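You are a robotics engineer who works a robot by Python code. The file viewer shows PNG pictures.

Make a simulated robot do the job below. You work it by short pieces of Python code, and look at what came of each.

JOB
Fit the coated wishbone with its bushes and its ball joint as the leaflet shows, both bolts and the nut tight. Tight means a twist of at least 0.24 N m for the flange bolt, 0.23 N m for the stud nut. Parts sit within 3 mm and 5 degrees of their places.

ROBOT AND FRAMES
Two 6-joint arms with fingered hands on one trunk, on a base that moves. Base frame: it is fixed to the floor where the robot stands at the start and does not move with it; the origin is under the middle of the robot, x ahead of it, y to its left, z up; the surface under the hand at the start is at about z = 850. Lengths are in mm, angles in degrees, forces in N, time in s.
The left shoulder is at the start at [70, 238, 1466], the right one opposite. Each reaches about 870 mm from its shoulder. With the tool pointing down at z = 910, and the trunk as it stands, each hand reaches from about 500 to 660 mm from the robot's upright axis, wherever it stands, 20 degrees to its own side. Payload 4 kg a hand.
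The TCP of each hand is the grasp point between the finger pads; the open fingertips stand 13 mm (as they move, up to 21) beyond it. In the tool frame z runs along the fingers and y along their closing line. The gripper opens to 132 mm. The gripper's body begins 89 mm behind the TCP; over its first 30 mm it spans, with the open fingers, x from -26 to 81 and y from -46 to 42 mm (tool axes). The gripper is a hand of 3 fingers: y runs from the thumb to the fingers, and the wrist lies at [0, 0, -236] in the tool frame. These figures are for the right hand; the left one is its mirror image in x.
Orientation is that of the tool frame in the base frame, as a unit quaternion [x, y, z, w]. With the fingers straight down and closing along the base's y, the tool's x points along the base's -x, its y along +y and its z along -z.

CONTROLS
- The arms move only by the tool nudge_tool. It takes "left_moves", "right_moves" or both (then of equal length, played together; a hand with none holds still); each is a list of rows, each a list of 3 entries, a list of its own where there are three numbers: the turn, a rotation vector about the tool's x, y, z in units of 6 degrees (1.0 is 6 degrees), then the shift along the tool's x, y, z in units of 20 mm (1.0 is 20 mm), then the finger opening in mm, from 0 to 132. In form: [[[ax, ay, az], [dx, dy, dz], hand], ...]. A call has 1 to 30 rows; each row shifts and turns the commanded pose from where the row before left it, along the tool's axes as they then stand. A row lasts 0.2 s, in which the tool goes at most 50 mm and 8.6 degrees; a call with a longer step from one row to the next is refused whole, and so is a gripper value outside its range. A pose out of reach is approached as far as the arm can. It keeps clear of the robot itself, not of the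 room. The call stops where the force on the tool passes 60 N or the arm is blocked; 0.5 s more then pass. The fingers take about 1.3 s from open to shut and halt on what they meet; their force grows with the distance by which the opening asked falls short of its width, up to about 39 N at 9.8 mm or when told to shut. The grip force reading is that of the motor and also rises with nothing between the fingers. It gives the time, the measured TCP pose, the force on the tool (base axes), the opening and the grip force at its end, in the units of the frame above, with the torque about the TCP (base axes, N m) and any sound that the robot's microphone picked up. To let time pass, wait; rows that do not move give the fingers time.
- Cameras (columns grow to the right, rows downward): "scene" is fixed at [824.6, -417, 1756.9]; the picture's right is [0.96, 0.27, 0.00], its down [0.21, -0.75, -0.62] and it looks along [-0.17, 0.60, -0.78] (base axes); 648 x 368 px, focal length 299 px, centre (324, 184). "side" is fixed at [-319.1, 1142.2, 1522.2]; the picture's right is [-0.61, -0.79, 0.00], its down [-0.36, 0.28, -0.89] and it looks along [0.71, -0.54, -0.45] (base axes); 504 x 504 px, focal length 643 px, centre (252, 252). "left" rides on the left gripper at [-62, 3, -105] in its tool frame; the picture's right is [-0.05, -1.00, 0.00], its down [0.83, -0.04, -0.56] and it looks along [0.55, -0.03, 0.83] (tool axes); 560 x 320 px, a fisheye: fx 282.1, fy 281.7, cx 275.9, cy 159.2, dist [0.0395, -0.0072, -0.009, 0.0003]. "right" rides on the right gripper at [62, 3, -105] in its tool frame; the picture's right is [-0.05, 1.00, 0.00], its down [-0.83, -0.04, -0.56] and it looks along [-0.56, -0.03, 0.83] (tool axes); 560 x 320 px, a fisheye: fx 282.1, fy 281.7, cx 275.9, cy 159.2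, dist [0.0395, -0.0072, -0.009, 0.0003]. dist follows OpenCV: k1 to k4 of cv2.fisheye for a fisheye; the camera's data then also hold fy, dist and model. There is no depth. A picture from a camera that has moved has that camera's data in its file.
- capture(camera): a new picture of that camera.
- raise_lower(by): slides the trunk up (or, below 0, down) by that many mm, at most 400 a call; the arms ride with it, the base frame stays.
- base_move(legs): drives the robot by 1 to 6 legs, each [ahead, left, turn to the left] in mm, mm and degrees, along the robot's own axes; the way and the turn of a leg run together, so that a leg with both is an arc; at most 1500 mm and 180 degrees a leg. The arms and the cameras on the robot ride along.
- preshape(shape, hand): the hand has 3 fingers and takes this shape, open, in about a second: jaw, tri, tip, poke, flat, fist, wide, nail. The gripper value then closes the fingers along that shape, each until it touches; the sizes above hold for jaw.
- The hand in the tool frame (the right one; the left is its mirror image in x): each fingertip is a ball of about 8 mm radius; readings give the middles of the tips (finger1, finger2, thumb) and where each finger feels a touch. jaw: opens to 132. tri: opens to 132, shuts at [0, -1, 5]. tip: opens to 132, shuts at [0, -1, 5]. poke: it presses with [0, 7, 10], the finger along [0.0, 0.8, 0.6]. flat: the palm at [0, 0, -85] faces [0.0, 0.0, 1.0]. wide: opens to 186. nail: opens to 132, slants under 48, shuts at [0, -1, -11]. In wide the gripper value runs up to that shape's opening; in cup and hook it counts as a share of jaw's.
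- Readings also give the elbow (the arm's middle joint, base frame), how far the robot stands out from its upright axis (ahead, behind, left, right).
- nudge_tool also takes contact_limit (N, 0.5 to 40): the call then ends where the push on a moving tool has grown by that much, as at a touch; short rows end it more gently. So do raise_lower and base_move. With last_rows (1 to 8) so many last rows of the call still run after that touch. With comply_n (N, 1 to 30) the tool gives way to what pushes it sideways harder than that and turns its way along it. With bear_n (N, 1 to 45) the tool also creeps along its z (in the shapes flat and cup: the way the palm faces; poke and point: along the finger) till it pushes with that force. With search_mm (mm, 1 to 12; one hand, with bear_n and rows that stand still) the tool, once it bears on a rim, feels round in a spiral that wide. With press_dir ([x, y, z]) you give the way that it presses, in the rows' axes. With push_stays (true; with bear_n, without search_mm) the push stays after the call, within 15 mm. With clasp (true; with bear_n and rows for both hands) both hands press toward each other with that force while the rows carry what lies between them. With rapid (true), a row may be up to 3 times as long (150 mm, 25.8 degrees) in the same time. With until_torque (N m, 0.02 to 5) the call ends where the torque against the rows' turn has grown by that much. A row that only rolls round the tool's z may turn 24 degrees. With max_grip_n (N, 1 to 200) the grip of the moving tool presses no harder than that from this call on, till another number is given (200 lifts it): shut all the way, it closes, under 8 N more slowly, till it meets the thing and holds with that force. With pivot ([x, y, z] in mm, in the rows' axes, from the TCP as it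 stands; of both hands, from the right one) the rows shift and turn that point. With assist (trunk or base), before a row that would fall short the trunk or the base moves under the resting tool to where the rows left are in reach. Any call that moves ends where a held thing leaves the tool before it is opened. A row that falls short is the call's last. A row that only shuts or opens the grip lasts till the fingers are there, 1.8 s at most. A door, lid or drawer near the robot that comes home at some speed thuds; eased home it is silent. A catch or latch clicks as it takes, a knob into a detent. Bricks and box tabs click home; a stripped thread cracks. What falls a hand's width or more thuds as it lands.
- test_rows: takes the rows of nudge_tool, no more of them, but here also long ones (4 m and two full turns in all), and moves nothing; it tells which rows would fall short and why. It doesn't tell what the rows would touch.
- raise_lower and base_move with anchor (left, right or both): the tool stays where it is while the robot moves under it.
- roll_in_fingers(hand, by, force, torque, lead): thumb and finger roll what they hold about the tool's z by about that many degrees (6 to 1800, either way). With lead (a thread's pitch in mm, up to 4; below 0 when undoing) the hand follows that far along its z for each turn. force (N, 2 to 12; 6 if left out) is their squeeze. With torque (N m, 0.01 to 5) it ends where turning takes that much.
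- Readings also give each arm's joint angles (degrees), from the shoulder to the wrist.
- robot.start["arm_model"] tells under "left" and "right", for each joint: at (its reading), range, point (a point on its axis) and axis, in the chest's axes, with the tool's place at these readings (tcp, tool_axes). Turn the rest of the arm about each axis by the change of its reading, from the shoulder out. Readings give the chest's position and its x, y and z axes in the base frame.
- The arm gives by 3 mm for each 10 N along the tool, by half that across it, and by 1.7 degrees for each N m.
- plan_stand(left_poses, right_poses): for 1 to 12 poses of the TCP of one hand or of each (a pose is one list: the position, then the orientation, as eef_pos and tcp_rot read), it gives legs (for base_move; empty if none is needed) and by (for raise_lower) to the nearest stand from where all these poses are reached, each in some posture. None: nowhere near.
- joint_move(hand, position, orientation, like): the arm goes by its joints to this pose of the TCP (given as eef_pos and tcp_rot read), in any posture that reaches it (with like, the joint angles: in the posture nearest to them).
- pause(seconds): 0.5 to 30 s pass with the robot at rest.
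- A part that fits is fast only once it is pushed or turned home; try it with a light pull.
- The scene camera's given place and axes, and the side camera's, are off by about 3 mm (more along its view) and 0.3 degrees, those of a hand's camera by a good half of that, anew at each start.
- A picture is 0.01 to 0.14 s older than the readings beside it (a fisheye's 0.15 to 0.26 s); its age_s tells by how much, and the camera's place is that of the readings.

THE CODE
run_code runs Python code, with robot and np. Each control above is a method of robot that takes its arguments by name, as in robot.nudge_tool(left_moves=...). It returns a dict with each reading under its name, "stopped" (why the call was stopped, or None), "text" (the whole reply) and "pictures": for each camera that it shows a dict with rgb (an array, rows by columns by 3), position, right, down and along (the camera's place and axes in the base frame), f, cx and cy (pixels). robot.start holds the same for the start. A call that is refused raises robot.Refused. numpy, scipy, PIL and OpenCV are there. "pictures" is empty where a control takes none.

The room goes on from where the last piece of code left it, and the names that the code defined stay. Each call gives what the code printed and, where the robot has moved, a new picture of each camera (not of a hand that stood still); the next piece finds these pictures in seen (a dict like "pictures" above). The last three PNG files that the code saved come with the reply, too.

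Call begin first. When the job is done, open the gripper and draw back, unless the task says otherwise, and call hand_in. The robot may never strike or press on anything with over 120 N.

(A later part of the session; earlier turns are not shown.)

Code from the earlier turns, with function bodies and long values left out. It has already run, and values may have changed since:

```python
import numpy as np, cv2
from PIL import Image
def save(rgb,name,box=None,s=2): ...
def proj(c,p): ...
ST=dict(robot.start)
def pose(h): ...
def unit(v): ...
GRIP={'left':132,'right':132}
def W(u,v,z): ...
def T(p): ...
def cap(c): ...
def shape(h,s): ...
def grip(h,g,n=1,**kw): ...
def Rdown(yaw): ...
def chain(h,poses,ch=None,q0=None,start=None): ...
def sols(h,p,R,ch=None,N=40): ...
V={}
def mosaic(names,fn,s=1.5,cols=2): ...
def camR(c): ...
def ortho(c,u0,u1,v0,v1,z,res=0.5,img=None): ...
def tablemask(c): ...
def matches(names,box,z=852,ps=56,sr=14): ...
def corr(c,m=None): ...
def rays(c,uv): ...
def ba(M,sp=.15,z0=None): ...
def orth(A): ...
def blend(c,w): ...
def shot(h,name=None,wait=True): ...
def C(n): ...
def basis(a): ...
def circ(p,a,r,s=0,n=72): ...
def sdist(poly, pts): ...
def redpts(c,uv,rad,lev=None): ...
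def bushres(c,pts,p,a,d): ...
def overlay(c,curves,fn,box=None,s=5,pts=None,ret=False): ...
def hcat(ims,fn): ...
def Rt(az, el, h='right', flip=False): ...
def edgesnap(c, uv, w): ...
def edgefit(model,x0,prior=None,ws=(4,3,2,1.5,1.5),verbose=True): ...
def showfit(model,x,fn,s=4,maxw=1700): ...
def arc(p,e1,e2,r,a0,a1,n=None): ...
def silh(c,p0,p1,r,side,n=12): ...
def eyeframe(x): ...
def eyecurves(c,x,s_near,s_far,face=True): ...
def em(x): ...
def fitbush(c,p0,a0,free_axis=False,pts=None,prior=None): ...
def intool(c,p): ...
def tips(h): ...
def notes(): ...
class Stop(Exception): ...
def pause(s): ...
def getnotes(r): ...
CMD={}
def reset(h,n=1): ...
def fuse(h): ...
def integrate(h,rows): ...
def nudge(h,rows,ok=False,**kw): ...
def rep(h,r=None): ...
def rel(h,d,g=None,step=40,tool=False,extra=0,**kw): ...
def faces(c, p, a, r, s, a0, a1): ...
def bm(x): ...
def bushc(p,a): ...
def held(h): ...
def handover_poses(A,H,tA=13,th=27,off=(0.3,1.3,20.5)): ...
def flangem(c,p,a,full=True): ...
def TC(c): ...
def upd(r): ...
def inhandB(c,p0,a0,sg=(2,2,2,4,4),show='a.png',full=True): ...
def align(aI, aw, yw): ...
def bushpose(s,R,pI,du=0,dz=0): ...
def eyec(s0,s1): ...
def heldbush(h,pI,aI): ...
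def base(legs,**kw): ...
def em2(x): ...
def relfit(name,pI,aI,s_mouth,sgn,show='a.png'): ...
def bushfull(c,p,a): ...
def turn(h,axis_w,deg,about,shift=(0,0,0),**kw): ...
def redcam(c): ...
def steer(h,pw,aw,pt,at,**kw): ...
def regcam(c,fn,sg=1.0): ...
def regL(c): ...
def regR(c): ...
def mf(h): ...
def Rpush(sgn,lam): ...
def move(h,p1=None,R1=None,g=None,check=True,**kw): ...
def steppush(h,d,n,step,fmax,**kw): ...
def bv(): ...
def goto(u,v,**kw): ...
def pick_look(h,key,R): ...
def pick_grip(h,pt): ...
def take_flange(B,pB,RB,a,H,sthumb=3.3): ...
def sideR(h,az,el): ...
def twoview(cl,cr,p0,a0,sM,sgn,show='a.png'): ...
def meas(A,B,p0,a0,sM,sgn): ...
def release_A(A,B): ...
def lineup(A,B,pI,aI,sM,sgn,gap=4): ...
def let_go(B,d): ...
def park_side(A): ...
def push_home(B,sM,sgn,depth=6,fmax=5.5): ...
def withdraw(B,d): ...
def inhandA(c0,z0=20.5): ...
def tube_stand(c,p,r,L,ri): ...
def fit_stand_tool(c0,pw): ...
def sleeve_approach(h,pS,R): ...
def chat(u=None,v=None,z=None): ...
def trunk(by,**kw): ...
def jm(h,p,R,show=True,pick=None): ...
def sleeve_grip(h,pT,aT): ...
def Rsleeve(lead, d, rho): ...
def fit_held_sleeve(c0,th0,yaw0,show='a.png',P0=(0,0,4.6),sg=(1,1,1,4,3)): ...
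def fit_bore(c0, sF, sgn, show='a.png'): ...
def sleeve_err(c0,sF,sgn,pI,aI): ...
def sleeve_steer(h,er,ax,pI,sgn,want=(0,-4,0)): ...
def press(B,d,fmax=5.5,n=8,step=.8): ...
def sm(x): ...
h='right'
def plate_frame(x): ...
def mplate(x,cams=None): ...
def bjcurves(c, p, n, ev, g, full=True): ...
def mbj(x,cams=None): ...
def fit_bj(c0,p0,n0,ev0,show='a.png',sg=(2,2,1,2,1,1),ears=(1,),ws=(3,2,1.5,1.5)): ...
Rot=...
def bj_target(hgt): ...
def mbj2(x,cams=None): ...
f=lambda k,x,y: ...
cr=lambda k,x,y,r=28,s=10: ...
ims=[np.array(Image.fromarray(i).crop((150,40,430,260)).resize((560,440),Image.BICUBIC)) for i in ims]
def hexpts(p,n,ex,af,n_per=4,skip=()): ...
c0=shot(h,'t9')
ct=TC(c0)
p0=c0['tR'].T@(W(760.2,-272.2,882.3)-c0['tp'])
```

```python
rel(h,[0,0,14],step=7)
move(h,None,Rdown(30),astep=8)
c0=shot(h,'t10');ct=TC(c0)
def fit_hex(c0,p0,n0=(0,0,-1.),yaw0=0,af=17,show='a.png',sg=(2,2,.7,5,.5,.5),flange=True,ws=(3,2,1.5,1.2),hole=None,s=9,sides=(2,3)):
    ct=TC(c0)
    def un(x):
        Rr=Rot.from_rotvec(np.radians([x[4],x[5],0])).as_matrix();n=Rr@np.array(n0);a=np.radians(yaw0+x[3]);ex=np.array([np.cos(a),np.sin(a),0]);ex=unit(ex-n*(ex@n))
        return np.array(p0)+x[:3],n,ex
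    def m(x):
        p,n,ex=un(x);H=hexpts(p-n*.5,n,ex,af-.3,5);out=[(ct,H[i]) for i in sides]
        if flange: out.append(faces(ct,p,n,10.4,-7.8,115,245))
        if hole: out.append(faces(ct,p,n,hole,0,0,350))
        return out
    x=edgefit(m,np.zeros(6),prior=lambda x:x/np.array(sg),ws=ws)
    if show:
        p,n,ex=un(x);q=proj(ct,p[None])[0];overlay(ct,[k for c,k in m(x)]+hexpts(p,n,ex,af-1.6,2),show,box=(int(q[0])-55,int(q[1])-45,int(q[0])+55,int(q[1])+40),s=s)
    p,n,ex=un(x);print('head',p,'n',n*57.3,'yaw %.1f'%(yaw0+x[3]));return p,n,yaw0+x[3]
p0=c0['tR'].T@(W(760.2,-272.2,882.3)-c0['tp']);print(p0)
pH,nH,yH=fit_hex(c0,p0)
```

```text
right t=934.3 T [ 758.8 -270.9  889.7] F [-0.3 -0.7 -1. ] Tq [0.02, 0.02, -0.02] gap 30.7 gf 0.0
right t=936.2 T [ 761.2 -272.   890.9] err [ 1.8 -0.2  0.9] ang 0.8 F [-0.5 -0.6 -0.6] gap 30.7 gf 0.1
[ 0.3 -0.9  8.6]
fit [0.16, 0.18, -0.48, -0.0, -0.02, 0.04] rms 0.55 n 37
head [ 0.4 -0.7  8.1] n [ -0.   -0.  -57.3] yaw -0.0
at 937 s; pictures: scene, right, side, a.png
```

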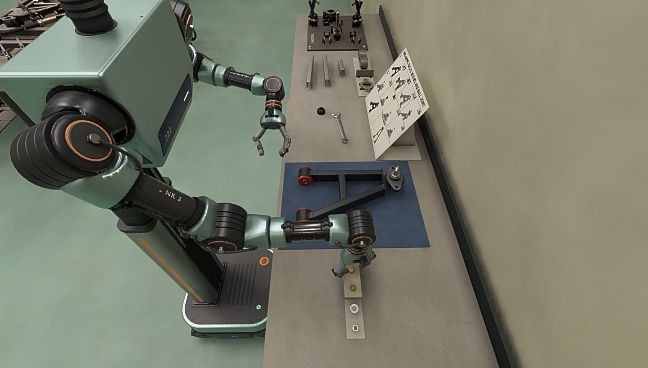

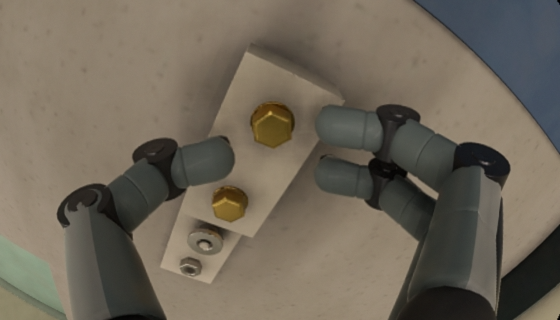

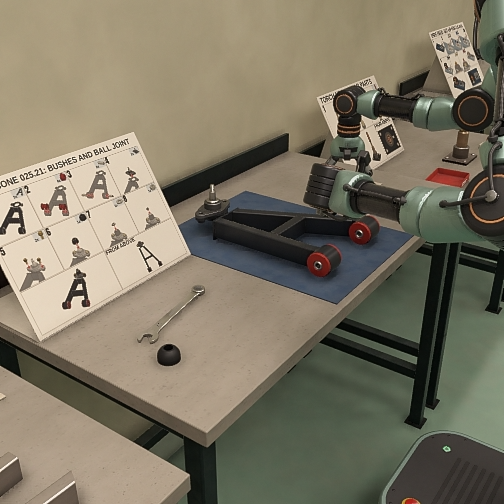

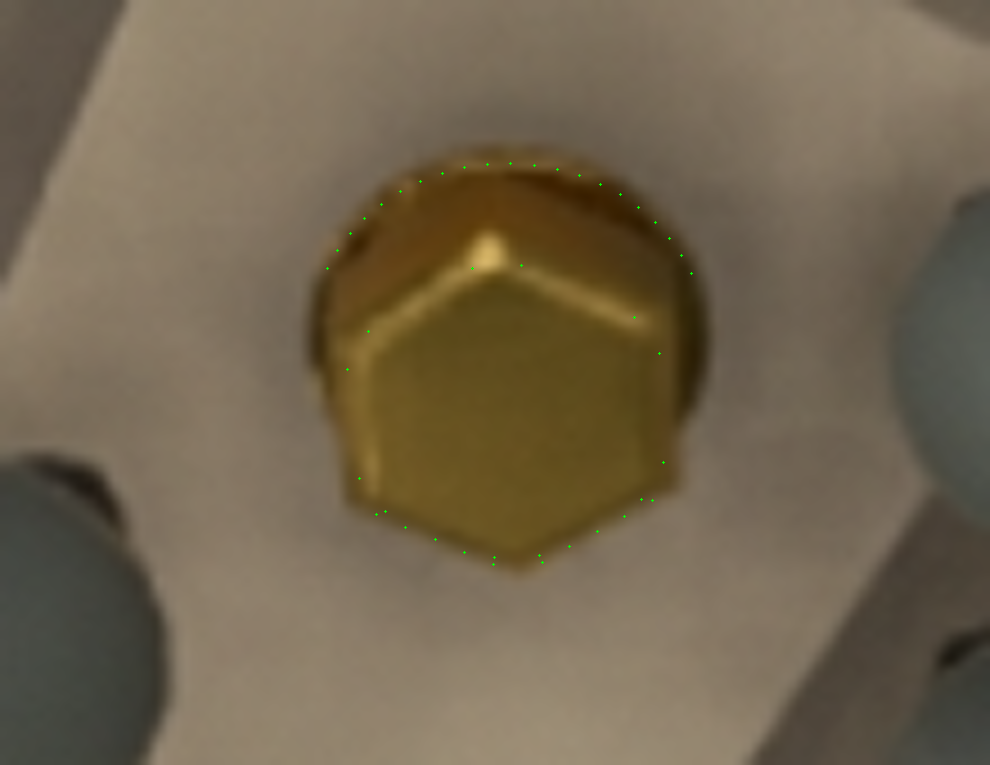

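```python
rel(h,[.4,-1.3,0],tool=True)
rel(h,[0,0,-11],step=6)
r=rel(h,[0,0,-12],step=1,contact_limit=2,ok=True);tips(h);pause(.6);print(T(np.array(ST['right_mean force'])))
c0=shot(h,'t11');pH,nH,yH=fit_hex(c0,[0,.6,882.3*-1+T(c0['tp'])[2]])
```

```text
right t=937.0 T [ 760.5 -271.4  889.2] F [-0.2  0.8 -0.1] Tq [-0.05, 0.01, 0.0] gap 30.7 gf 0.1
right t=937.7 T [ 759.7 -274.1  878.7] F [ 0.9  0.6 -0.4] Tq [-0.02, 0.02, 0.01] gap 30.7 gf 0.1
   !! ["stopped in row 10 (right hand): the force on the tool changed by as much as was asked; the commanded pose now lies on the row's line, as far along as the tool got"]
right t=940.2 T [ 759.4 -273.2  871.4] F [-0.3  0.8  0.5] Tq [0.02, 0.02, -0.01] gap 31.1 gf 0.1
   tips [[11.7, 22.7, -11.2], [-12.3, 23.2, -10.4], [0.1, -24.2, -12.4]] touch None gap 31.1 gf 0.1
[ 0.3 -0.   0.1]
fit [0.6, 0.33, -0.08, 0.1, -0.01, 0.08] rms 0.45 n 37
head [  0.6   0.9 -11. ] n [ -0.1  -0.  -57.3] yaw 0.1
at 941 s; pictures: scene, right, side, a.png
```

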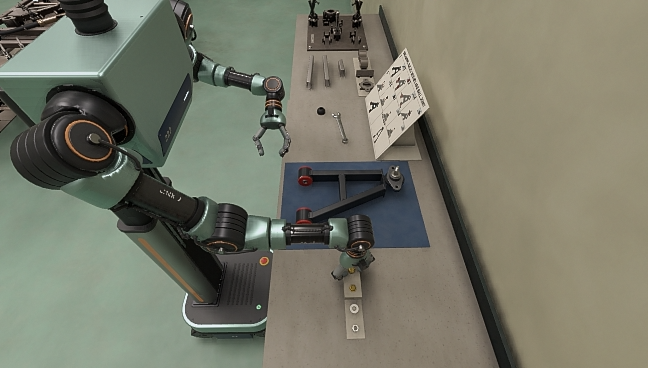

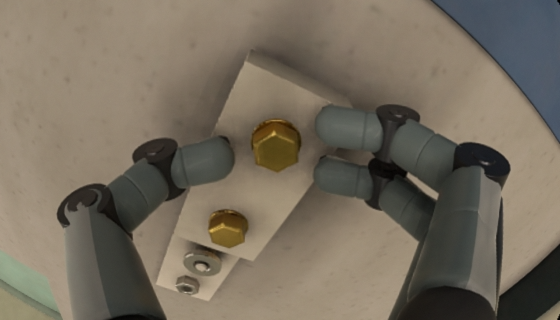

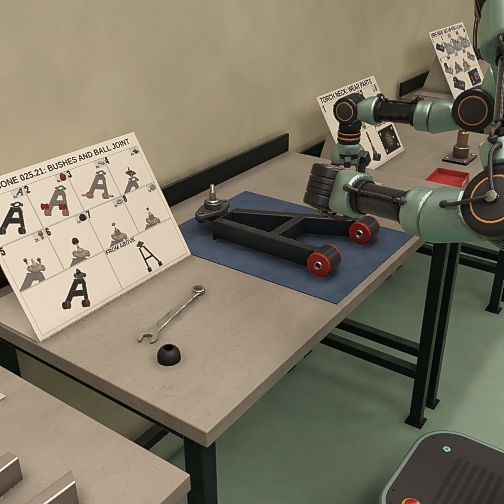

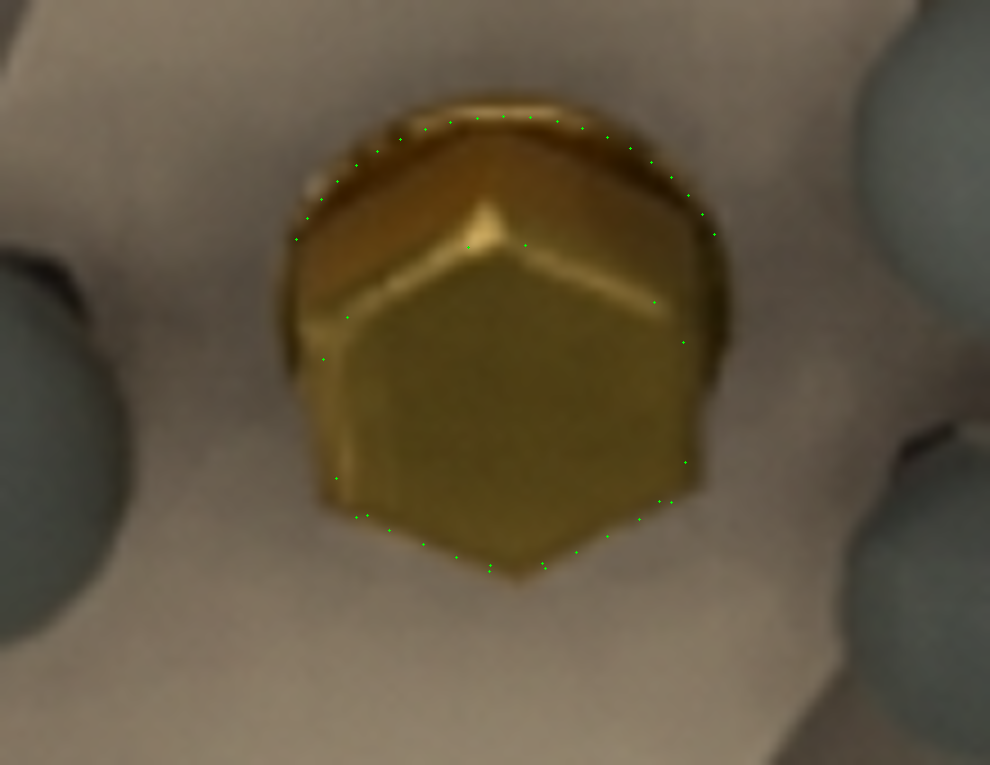

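```python
rel(h,[.5,0,0],tool=True)
r=nudge(h,[[[0,0,0],[0,0,0],31]]*3,bear_n=3,ok=True);rep(h);tips(h)
r=nudge(h,[[[0,0,0],[0,0,0],0]]*3,bear_n=3,max_grip_n=5,ok=True);GRIP[h]=0;rep(h);tips(h);reset(h)
c0=shot(h,'t12');pH,nH,yH=fit_hex(c0,[0,.6,882.3*-1+T(c0['tp'])[2]],show='b.png')
rel(h,[0,0,8],step=8,ok=True);tips(h)
c0=shot(h,'t13');pH,nH,yH=fit_hex(c0,pH,sg=(2,2,1,5,3,3))
```

```text
right t=941.8 T [ 758.3 -270.7  870.4] F [-0.2  0.3  0.4] Tq [0.01, -0.01, 0.01] gap 31.1 gf 0.1
right t=942.8 T [ 759.3 -271.2  871.2] F [-0.4  0.2  3.8] Tq [0.06, -0.07, 0.01] gap 31.0 gf 0.0
   tips [[11.7, 22.7, -11.2], [-12.3, 23.2, -10.4], [0.1, -24.2, -12.4]] touch [[11.1, 19.3, -2.9], [-11.8, 18.7, -3.2], None] gap 31.0 gf 0.0
right t=944.3 T [ 759.1 -271.3  871.1] F [0.7 0.4 2.9] Tq [0.01, 0.01, -0.01] gap 12.3 gf 5.2
   tips [[12.3, 12.6, -11.7], [-12.5, 12.6, -11.8], [0.2, -17.2, -12.4]] touch [[8.3, 8.6, -3.9], [-7.5, 9.1, -4.3], [-0.2, -10.8, -6.2]] gap 12.3 gf 5.2
fit [-0.7, -1.19, 0.19, -0.79, 0.03, 0.04] rms 0.42 n 35
head [ -0.7  -0.6 -11. ] n [ -0.    0.  -57.3] yaw -0.8
right t=945.5 T [ 757.9 -271.7  877.4] F [ 1.5 -0.1 -0.8] Tq [-0.02, 0.03, 0.04] gap 10.3 gf 4.0
   tips [[12.1, 12.9, -10.8], [-12.0, 12.6, -9.8], [-0.5, -15.6, -11.2]] touch [[7.0, 8.5, -3.2], [-7.1, 8.0, -3.2], [-0.3, -10.1, -5.8]] gap 10.3 gf 4.0
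fit [-0.09, 0.12, 0.96, -2.41, 1.3, -1.01] rms 0.52 n 37
head [ -0.8  -0.5 -10.1] n [  1.    1.3 -57.3] yaw -2.4
at 946 s; pictures: scene, right, side, b.png, a.png
```

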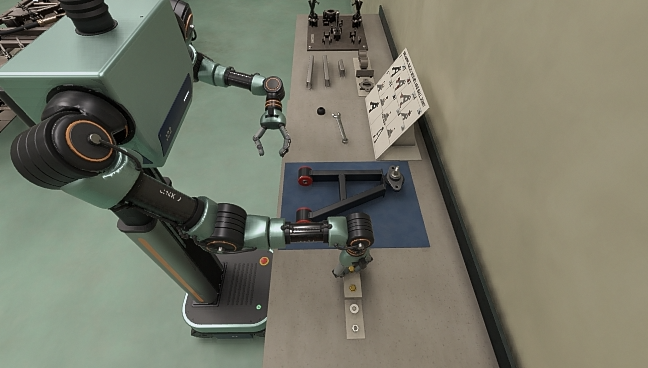

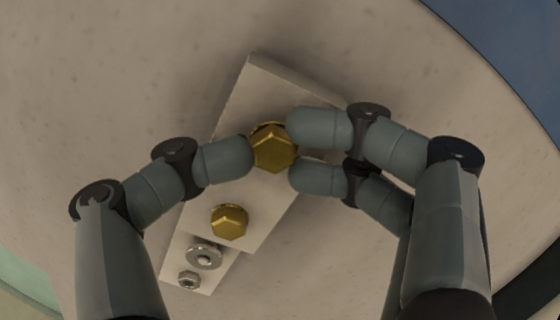

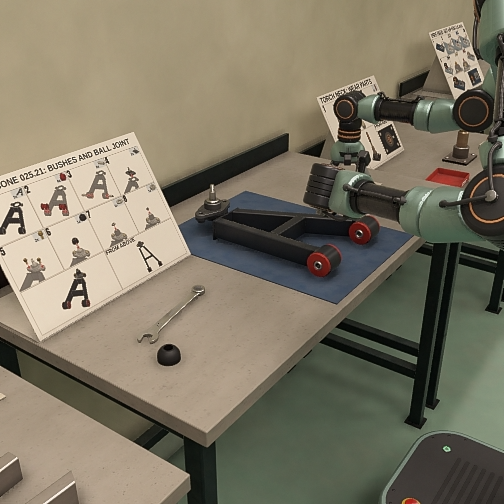

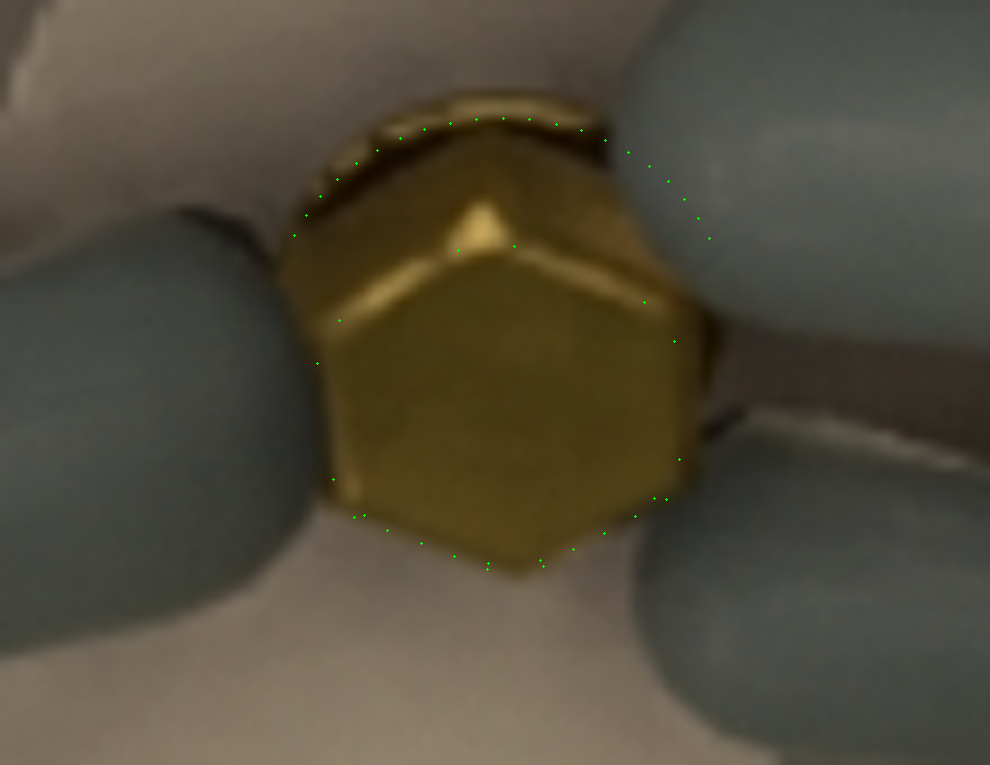

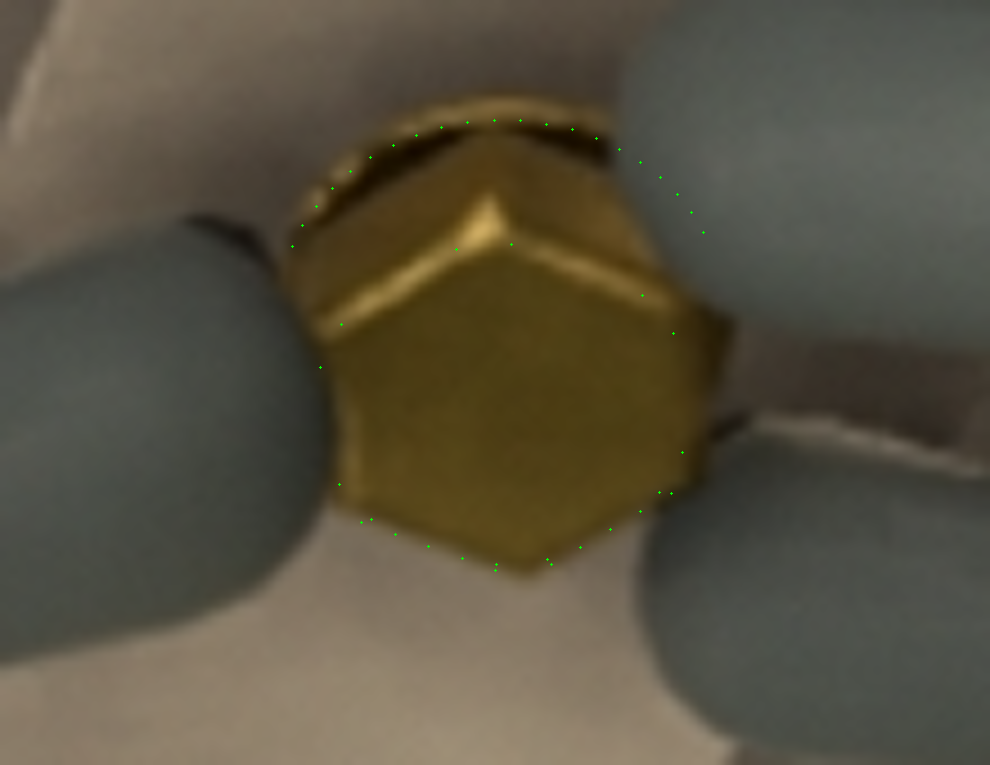

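```python
pause(4);tips(h);c0=shot(h);pH,nH,yH=fit_hex(c0,pH,nH,yH,sg=(2,2,1,5,3,3),show=None)
rel(h,[0,0,8],step=8,ok=True);tips(h);c0=shot(h);pH,nH,yH=fit_hex(c0,pH,nH,yH,sg=(2,2,1,5,3,3),show=None)
rel(h,[0,0,16],step=8,ok=True);tips(h);c0=shot(h);pH,nH,yH=fit_hex(c0,pH,nH,yH,sg=(2,2,1,5,3,3))
```

```text
tips [[11.6, 11.5, -10.3], [-12.0, 12.6, -9.8], [0.2, -16.8, -12.2]] touch [[6.5, 6.8, -4.5], [-6.8, 7.2, -3.4], [0.4, -9.9, -9.5]] gap 10.3 gf 3.6
fit [-0.04, -0.11, 0.15, -0.65, -0.01, -0.32] rms 0.37 n 37
head [-0.8 -0.6 -9.9] n [  1.3   1.3 -57.3] yaw -3.1
right t=950.9 T [ 759.1 -271.2  885. ] F [ 1.5 -0.  -0.6] Tq [-0.02, -0.0, 0.02] gap 10.3 gf 3.2
   tips [[11.6, 11.5, -10.3], [-11.7, 12.0, -10.0], [0.2, -16.8, -12.2]] touch [[7.6, 6.4, -4.1], [-6.8, 7.2, -3.7], [-0.6, -10.0, -8.9]] gap 10.3 gf 3.2
fit [-0.0, -0.16, 0.07, -0.06, -0.04, -0.27] rms 0.34 n 37
head [-0.8 -0.7 -9.8] n [  1.6   1.2 -57.3] yaw -3.1
right t=952.3 T [ 757.1 -271.1  902.2] F [ 1.   0.1 -0.7] Tq [0.02, 0.0, -0.03] gap 10.2 gf 4.5
   tips [[11.6, 11.5, -10.3], [-11.7, 12.0, -10.0], [0.2, -16.8, -12.2]] touch [[7.3, 6.8, -3.5], [-6.4, 7.5, -2.6], [0.1, -9.9, -7.4]] gap 10.2 gf 4.5
fit [-0.55, 0.23, 0.54, -1.44, 0.62, -0.82] rms 0.47 n 37
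head [-1.4 -0.5 -9.3] n [  2.4   1.9 -57.2] yaw -4.6
at 953 s; pictures: scene, right, side, a.png
```

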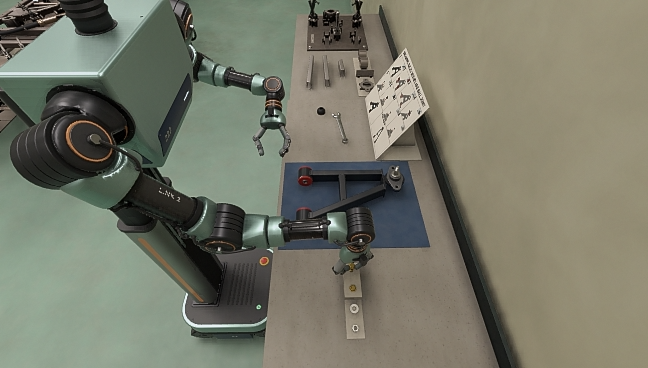

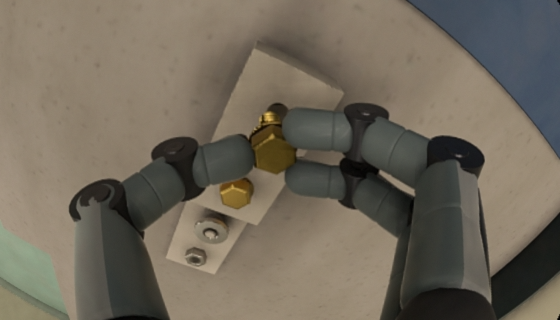

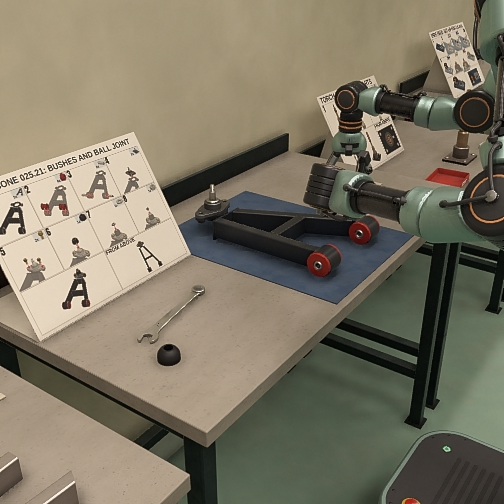

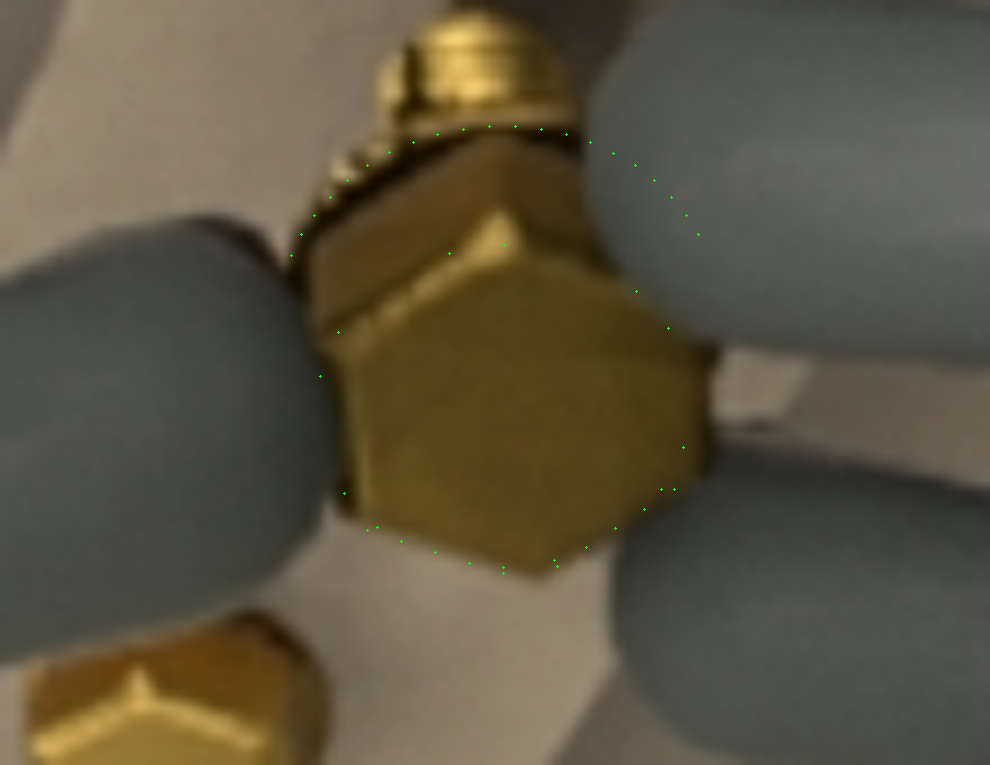

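```python
rel(h,[0,0,64],step=8);tips(h);c0=shot(h,'t14')
print(T(pose('left')[0]),ST['left_joint angles'],bv())
for p,R_ in [(W(670,-130,945),Rt(-60,8,'left')),(W(640,-100,950),Rt(-55,10,'left')),(W(700,-100,950),Rt(-75,10,'left'))]:
    chain('left',[(p,R_)])
```

```text
right t=954.8 T [ 759.2 -272.8  965.2] F [ 0.8 -0.1 -0.8] Tq [0.03, -0.02, -0.01] gap 8.3 gf 5.0
   tips [[11.6, 10.3, -12.4], [-11.3, 10.9, -10.9], [0.4, -15.9, -10.9]] touch [[5.3, 6.0, -7.6], [-6.5, 5.8, -8.4], [-0.2, -10.2, -4.8]] gap 8.3 gf 5.0
[ 503.7   83.9 1032.7] [-26.4, 38.0, 0.0, 114.9, 99.2, -74.2, 0.8] [210.4 -72.2]
   [ 670. -130.  945.] err 35.1 margin 0.0 [ -8.1  -9.    0.   77.3  80.7 -56.3 -19.3]
   [ 640. -100.  950.] err 24.2 margin 0.0 [-17.4  -9.    0.   88.3  79.6 -53.3 -16.3]
   [ 700. -100.  950.] err 0.0 margin 4.2 [  6.5  -4.8   0.   65.5  80.5 -70.7 -15.6]
at 955 s; pictures: scene, right, side
```

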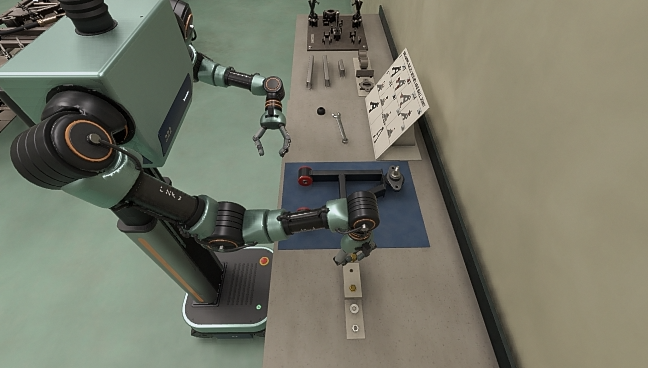

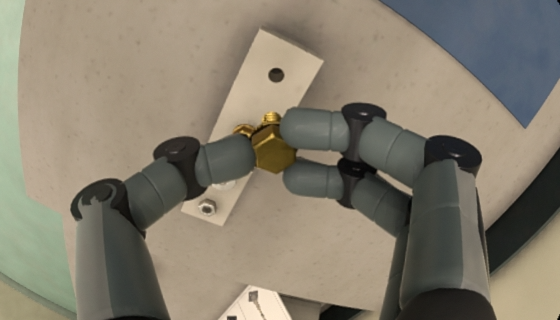

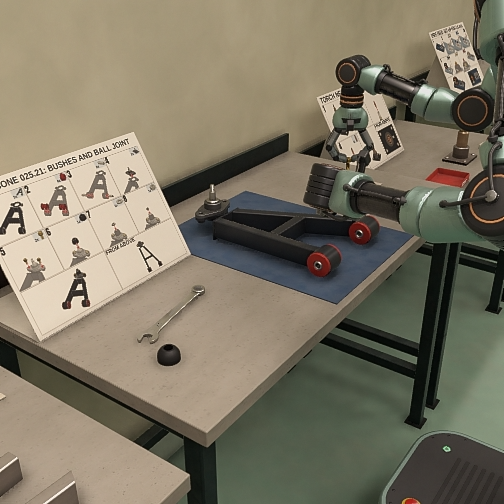

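```python
cr=lambda c,x=274,y=142,r=42,s=8:np.array(Image.fromarray(c['rgb']).crop((x-r,y-r,x+r,y+r)).resize((2*r*s,2*r*s),Image.BICUBIC))
c1=shot(h,'t15');tips(h)
hcat([cr(V['t13'],s=6),cr(V['t14'],s=6),cr(c1,s=6)],'a.png')
```

```text
tips [[11.6, 10.3, -12.4], [-11.3, 10.9, -10.9], [0.4, -15.9, -10.9]] touch [[5.3, 6.0, -7.6], [-6.5, 5.8, -8.4], [-0.2, -10.2, -4.8]] gap 8.3 gf 5.0
at 956 s; pictures: scene, side, a.png
```

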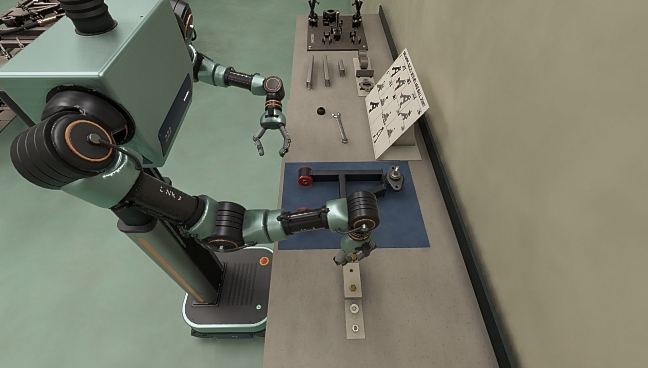

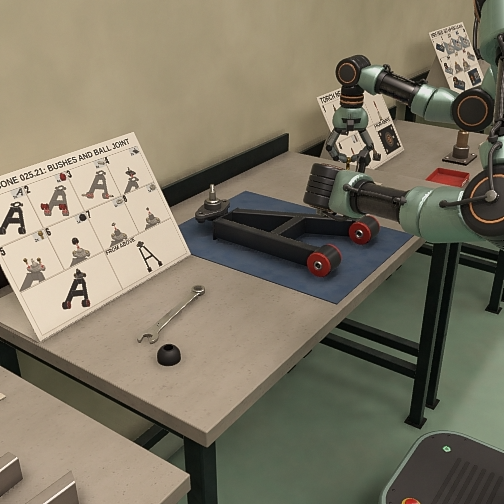

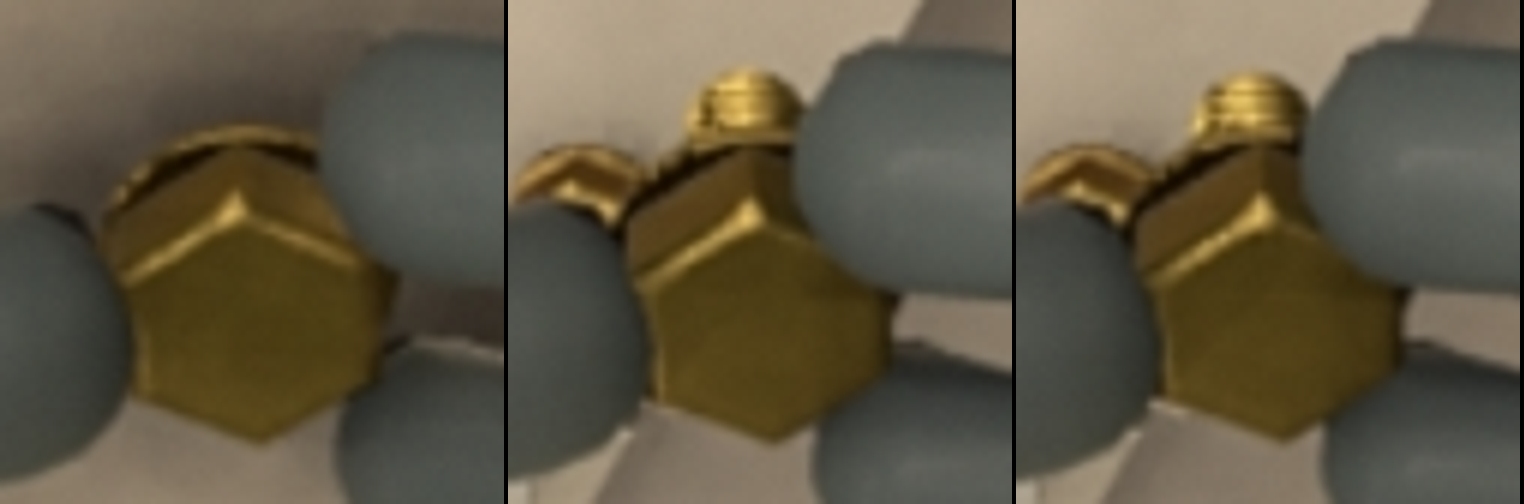

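```python
PL=(CMD['left'][0].copy(),CMD['left'][1].copy())
move('left',W(715,-140,955),Rt(-78,12,'left'),g=110,step=30,astep=6)
cl=shot('left','t16');c1=shot(h,'t17');tips(h)
cwl=C(cl);q=proj(cwl,(c1['tp']+c1['tR']@np.array([0,0,5.]))[None])[0];print(q)
hcat([cr(cl,int(q[0]),int(q[1]),r=40,s=10),cr(c1,s=8)],'a.png')
```

```text
left t=958.6 T [ 713.3 -140.6  953.6] err [-1.7 -0.6 -1.4] ang 0.4 F [-0.6  0.1  0.7] gap 109.6 gf 0.1
   tips [[12.2, 10.8, -11.1], [-11.3, 10.9, -10.9], [0.4, -15.9, -10.9]] touch [[5.9, 5.8, -8.7], [-6.0, 5.8, -7.1], [-0.6, -9.6, -4.2]] gap 7.9 gf 5.5
[256.6  21. ]
at 960 s; pictures: scene, left, side, a.png
```

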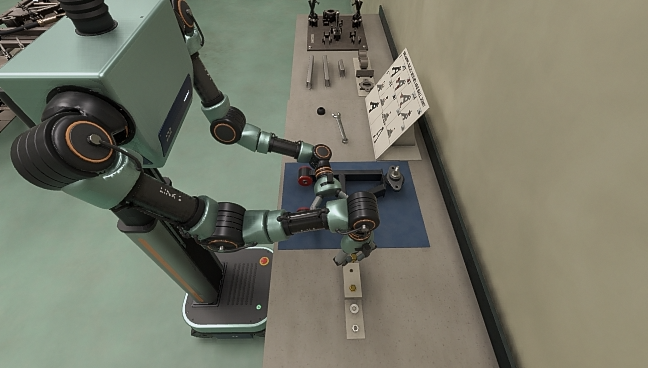

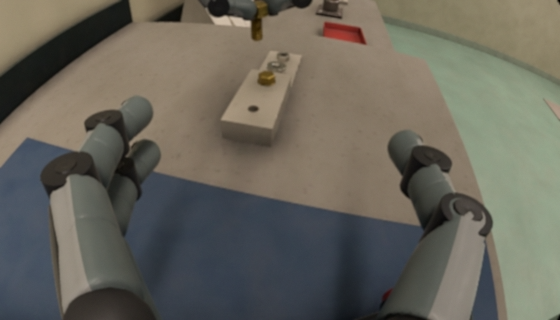

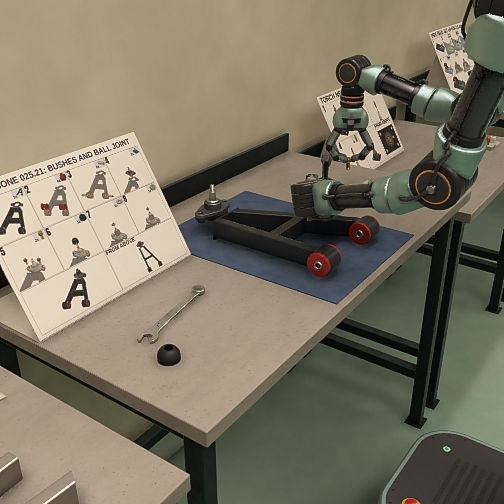

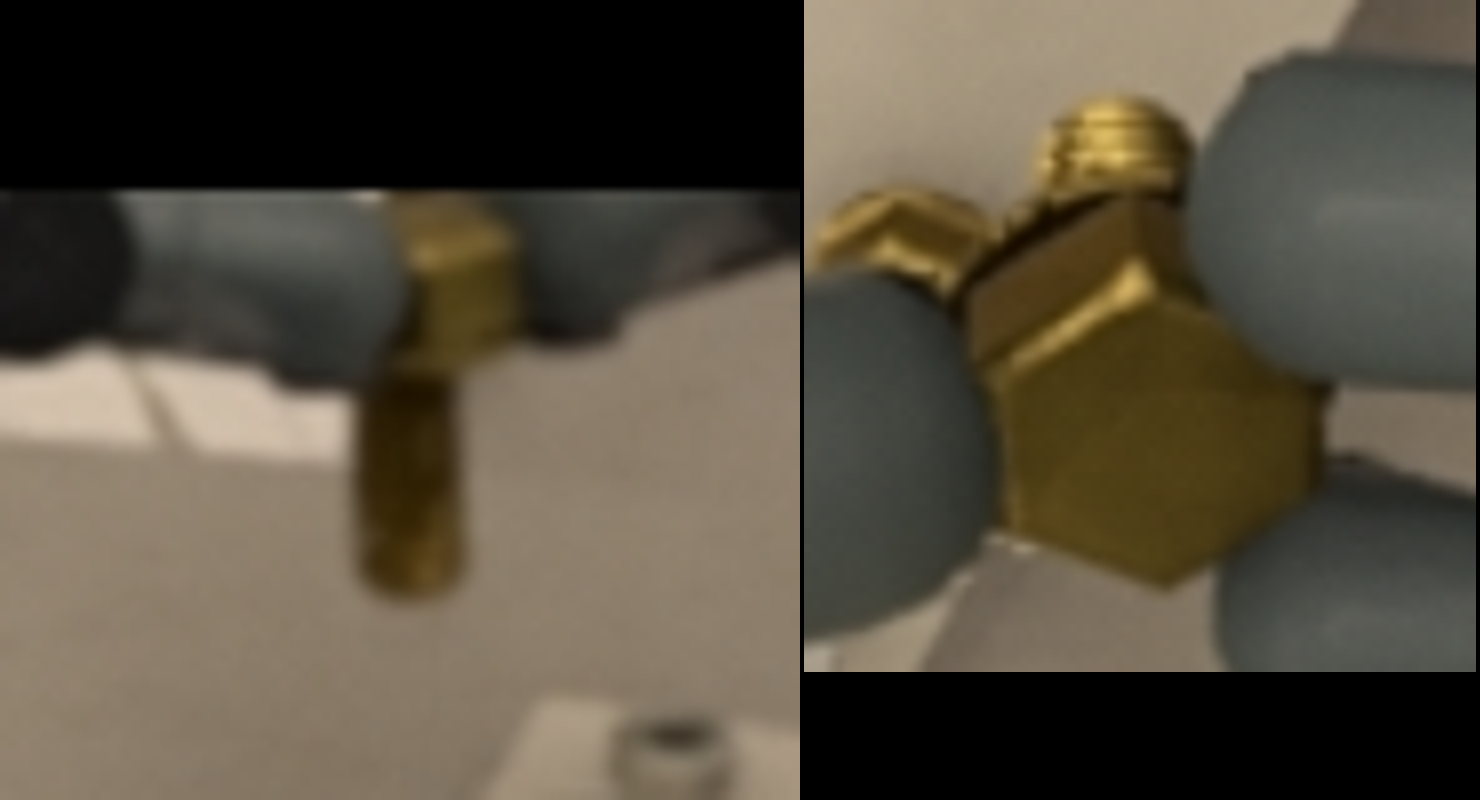

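```python
def bolt_model(ct,p,n,ex,L,SRb=4.9):
    # p: top of the head; n: up
    H=hexpts(p-n*.5,n,ex,16.7,5);tip=p-n*(8.3+L)
    return [(ct,H[3][:4]),(ct,H[2][2:]),(ct,hexpts(p-n*.3,n,ex,16.0,5)[5]),(ct,hexpts(p-n*6.5,n,ex,17,5)[5]),faces(ct,tip,n,SRb-.3,.6,115,245)]
ct=TC(c1)
clt=dict(cwl);Rr=c1['tR']
for k in ('right','down','along'): clt[k]=Rr.T@cwl[k]
clt['position']=Rr.T@(cwl['position']-c1['tp'])
def unb(x):
    n=Rot.from_rotvec(np.radians([x[4],x[5],0])).as_matrix()@np.array([0,0,-1.]);a=np.radians(x[3]);ex=np.array([np.cos(a),np.sin(a),0]);return np.array(x[:3]),n,unit(ex-n*(ex@n))
def mb(x):
    p,n,ex=unb(x);out=bolt_model(ct,p,n,ex,x[6]);p=p+x[7:10];tip=p-n*(8.3+x[6]);s=np.cross(n,p-clt['position'])
    out+=[(clt,silh(clt,tip+n*2,tip+n*15,4.9,s,8)),(clt,silh(clt,tip+n*2,tip+n*15,4.9,-s,8)),faces(clt,tip,n,4.5,.3,130,230)]
    return out
x0=np.array([-1.4,-.5,-9.3,-5,1,-1,20,0,0,0.]);showfit(mb,x0,'a.png',s=10)
```

```text
at 960 s; pictures: a.png
```

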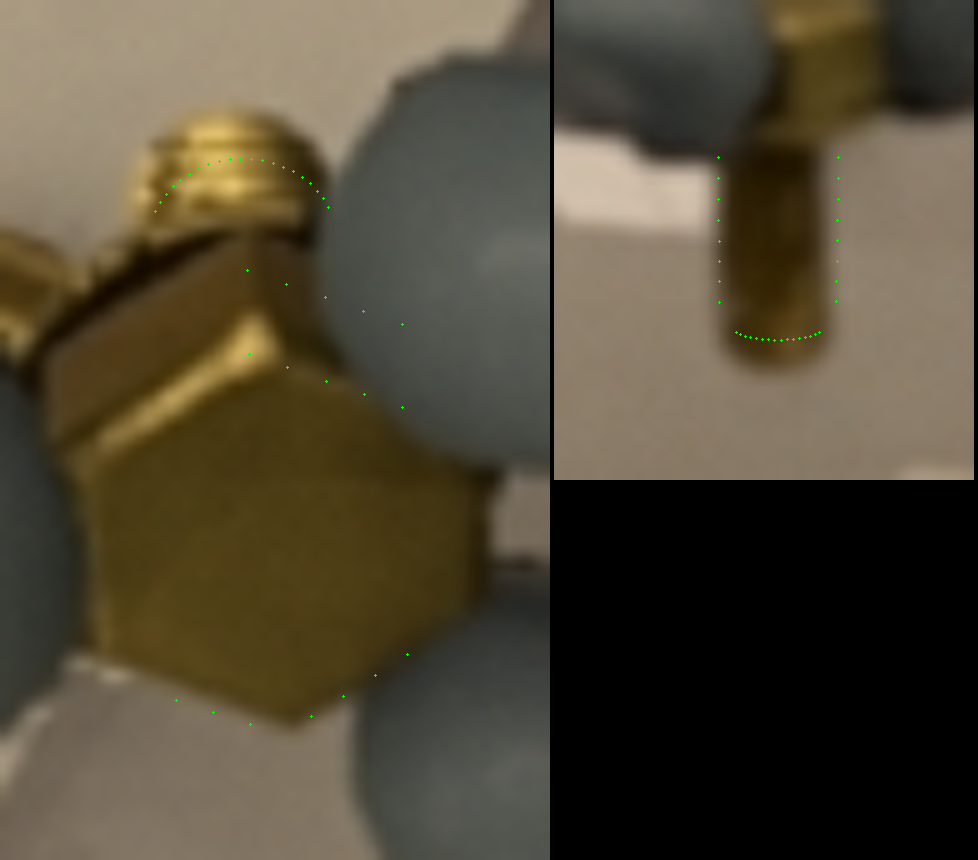

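```python
def bolt_model(ct,p,n,ex,L,SRb=4.7):
    H=hexpts(p-n*.5,n,ex,16.7,5);tip=p-n*(9+L)
    return [(ct,H[3][:4]),(ct,H[2][1:]),(ct,hexpts(p-n*7.6,n,ex,17,5)[0]),faces(ct,tip,n,SRb,.6,115,245)]
def mb(x):
    p,n,ex=unb(x);out=bolt_model(ct,p,n,ex,x[6]);p=p+x[7:10];tip=p-n*(9+x[6]);s=np.cross(n,p-clt['position'])
    out+=[(clt,silh(clt,tip+n*2,tip+n*17,4.5,s,8)),(clt,silh(clt,tip+n*2,tip+n*17,4.5,-s,8)),faces(clt,tip,n,4.3,.3,130,230),faces(clt,p,n,10.4,-9,165,215)]
    return out
x0=np.array([-1.2,-.5,-9.8,-6,1,1,22.5,0,0,0.])
xb=edgefit(mb,x0,prior=lambda x:(x-x0)/np.array([2,2,1,5,5,5,3,1.2,1.2,1.2]),ws=(2.5,2,1.5,1.2));showfit(mb,xb,'a.png',s=10)
p,n,ex=unb(xb);print(p,n*57.3,'tip',p-n*(9+xb[6]))
```

```text
fit [-0.26, 0.41, -10.43, -2.02, 2.79, -0.1, 22.13, -0.11, 0.63, 0.48] rms 0.36 n 84
[ -0.3   0.4 -10.4] [  0.1   2.8 -57.2] tip [-0.3 -1.1 20.7]
at 960 s; pictures: a.png
```

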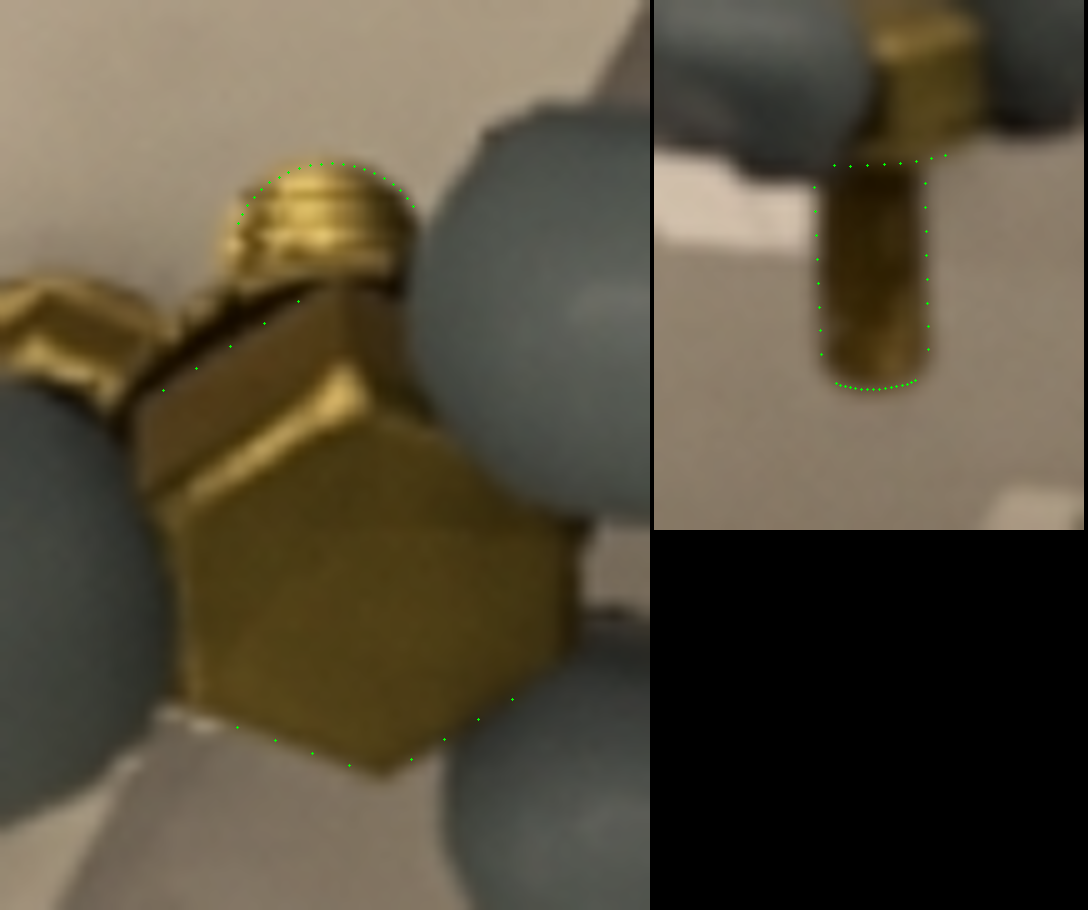

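```python
move('left',PL[0],PL[1],g=50,step=30,astep=6,quiet=True)
move(h,W(765,-325,965),Rdown(0),step=12,astep=5);held(h)
goto(215,240);held(h);goto(365,230);held(h);print(T(pose(h)[0]))
move(h,W(941,-22,950),Rdown(0),step=12);c0=shot(h,'u1');held(h)
save(c0['rgb'],'a.png',box=(230,0,330,100),s=9)
```

```text
   (cmd reset, off by [-3.3  4.6  1.6] )
right t=964.0 T [ 765.4 -325.4  964.9] err [ 0.4 -0.4 -0.1] ang 0.3 F [ 0.9  0.  -0.3] gap 7.9 gf 5.3
    right gap 7.9 touch [[7.3, 7.0, -8.1], [-6.7, 6.8, -7.9], [0.1, -9.6, -4.3]]
base [218.3 239.1] 17.3 chest z 1431.0
    right gap 7.9 touch [[6.6, 6.9, -7.3], [-7.6, 6.9, -8.6], [0.2, -8.7, -4.7]]
base [363.6 230. ] 16.1 chest z 1431.3
    right gap 7.9 touch [[6.6, 6.9, -7.6], [-6.5, 7.0, -7.9], [0.7, -8.4, -4.1]]
[912.6 -23.3 964.9]
right t=969.5 T [940.9 -21.  949.3] err [-0.1  1.  -0.7] ang 0.2 F [ 0.7  0.3 -0.2] gap 7.9 gf 4.8
    right gap 7.9 touch [[7.3, 7.1, -8.5], [-7.1, 6.6, -7.5], [0.0, -8.6, -4.2]]
at 970 s; pictures: scene, right, left, side, a.png
```

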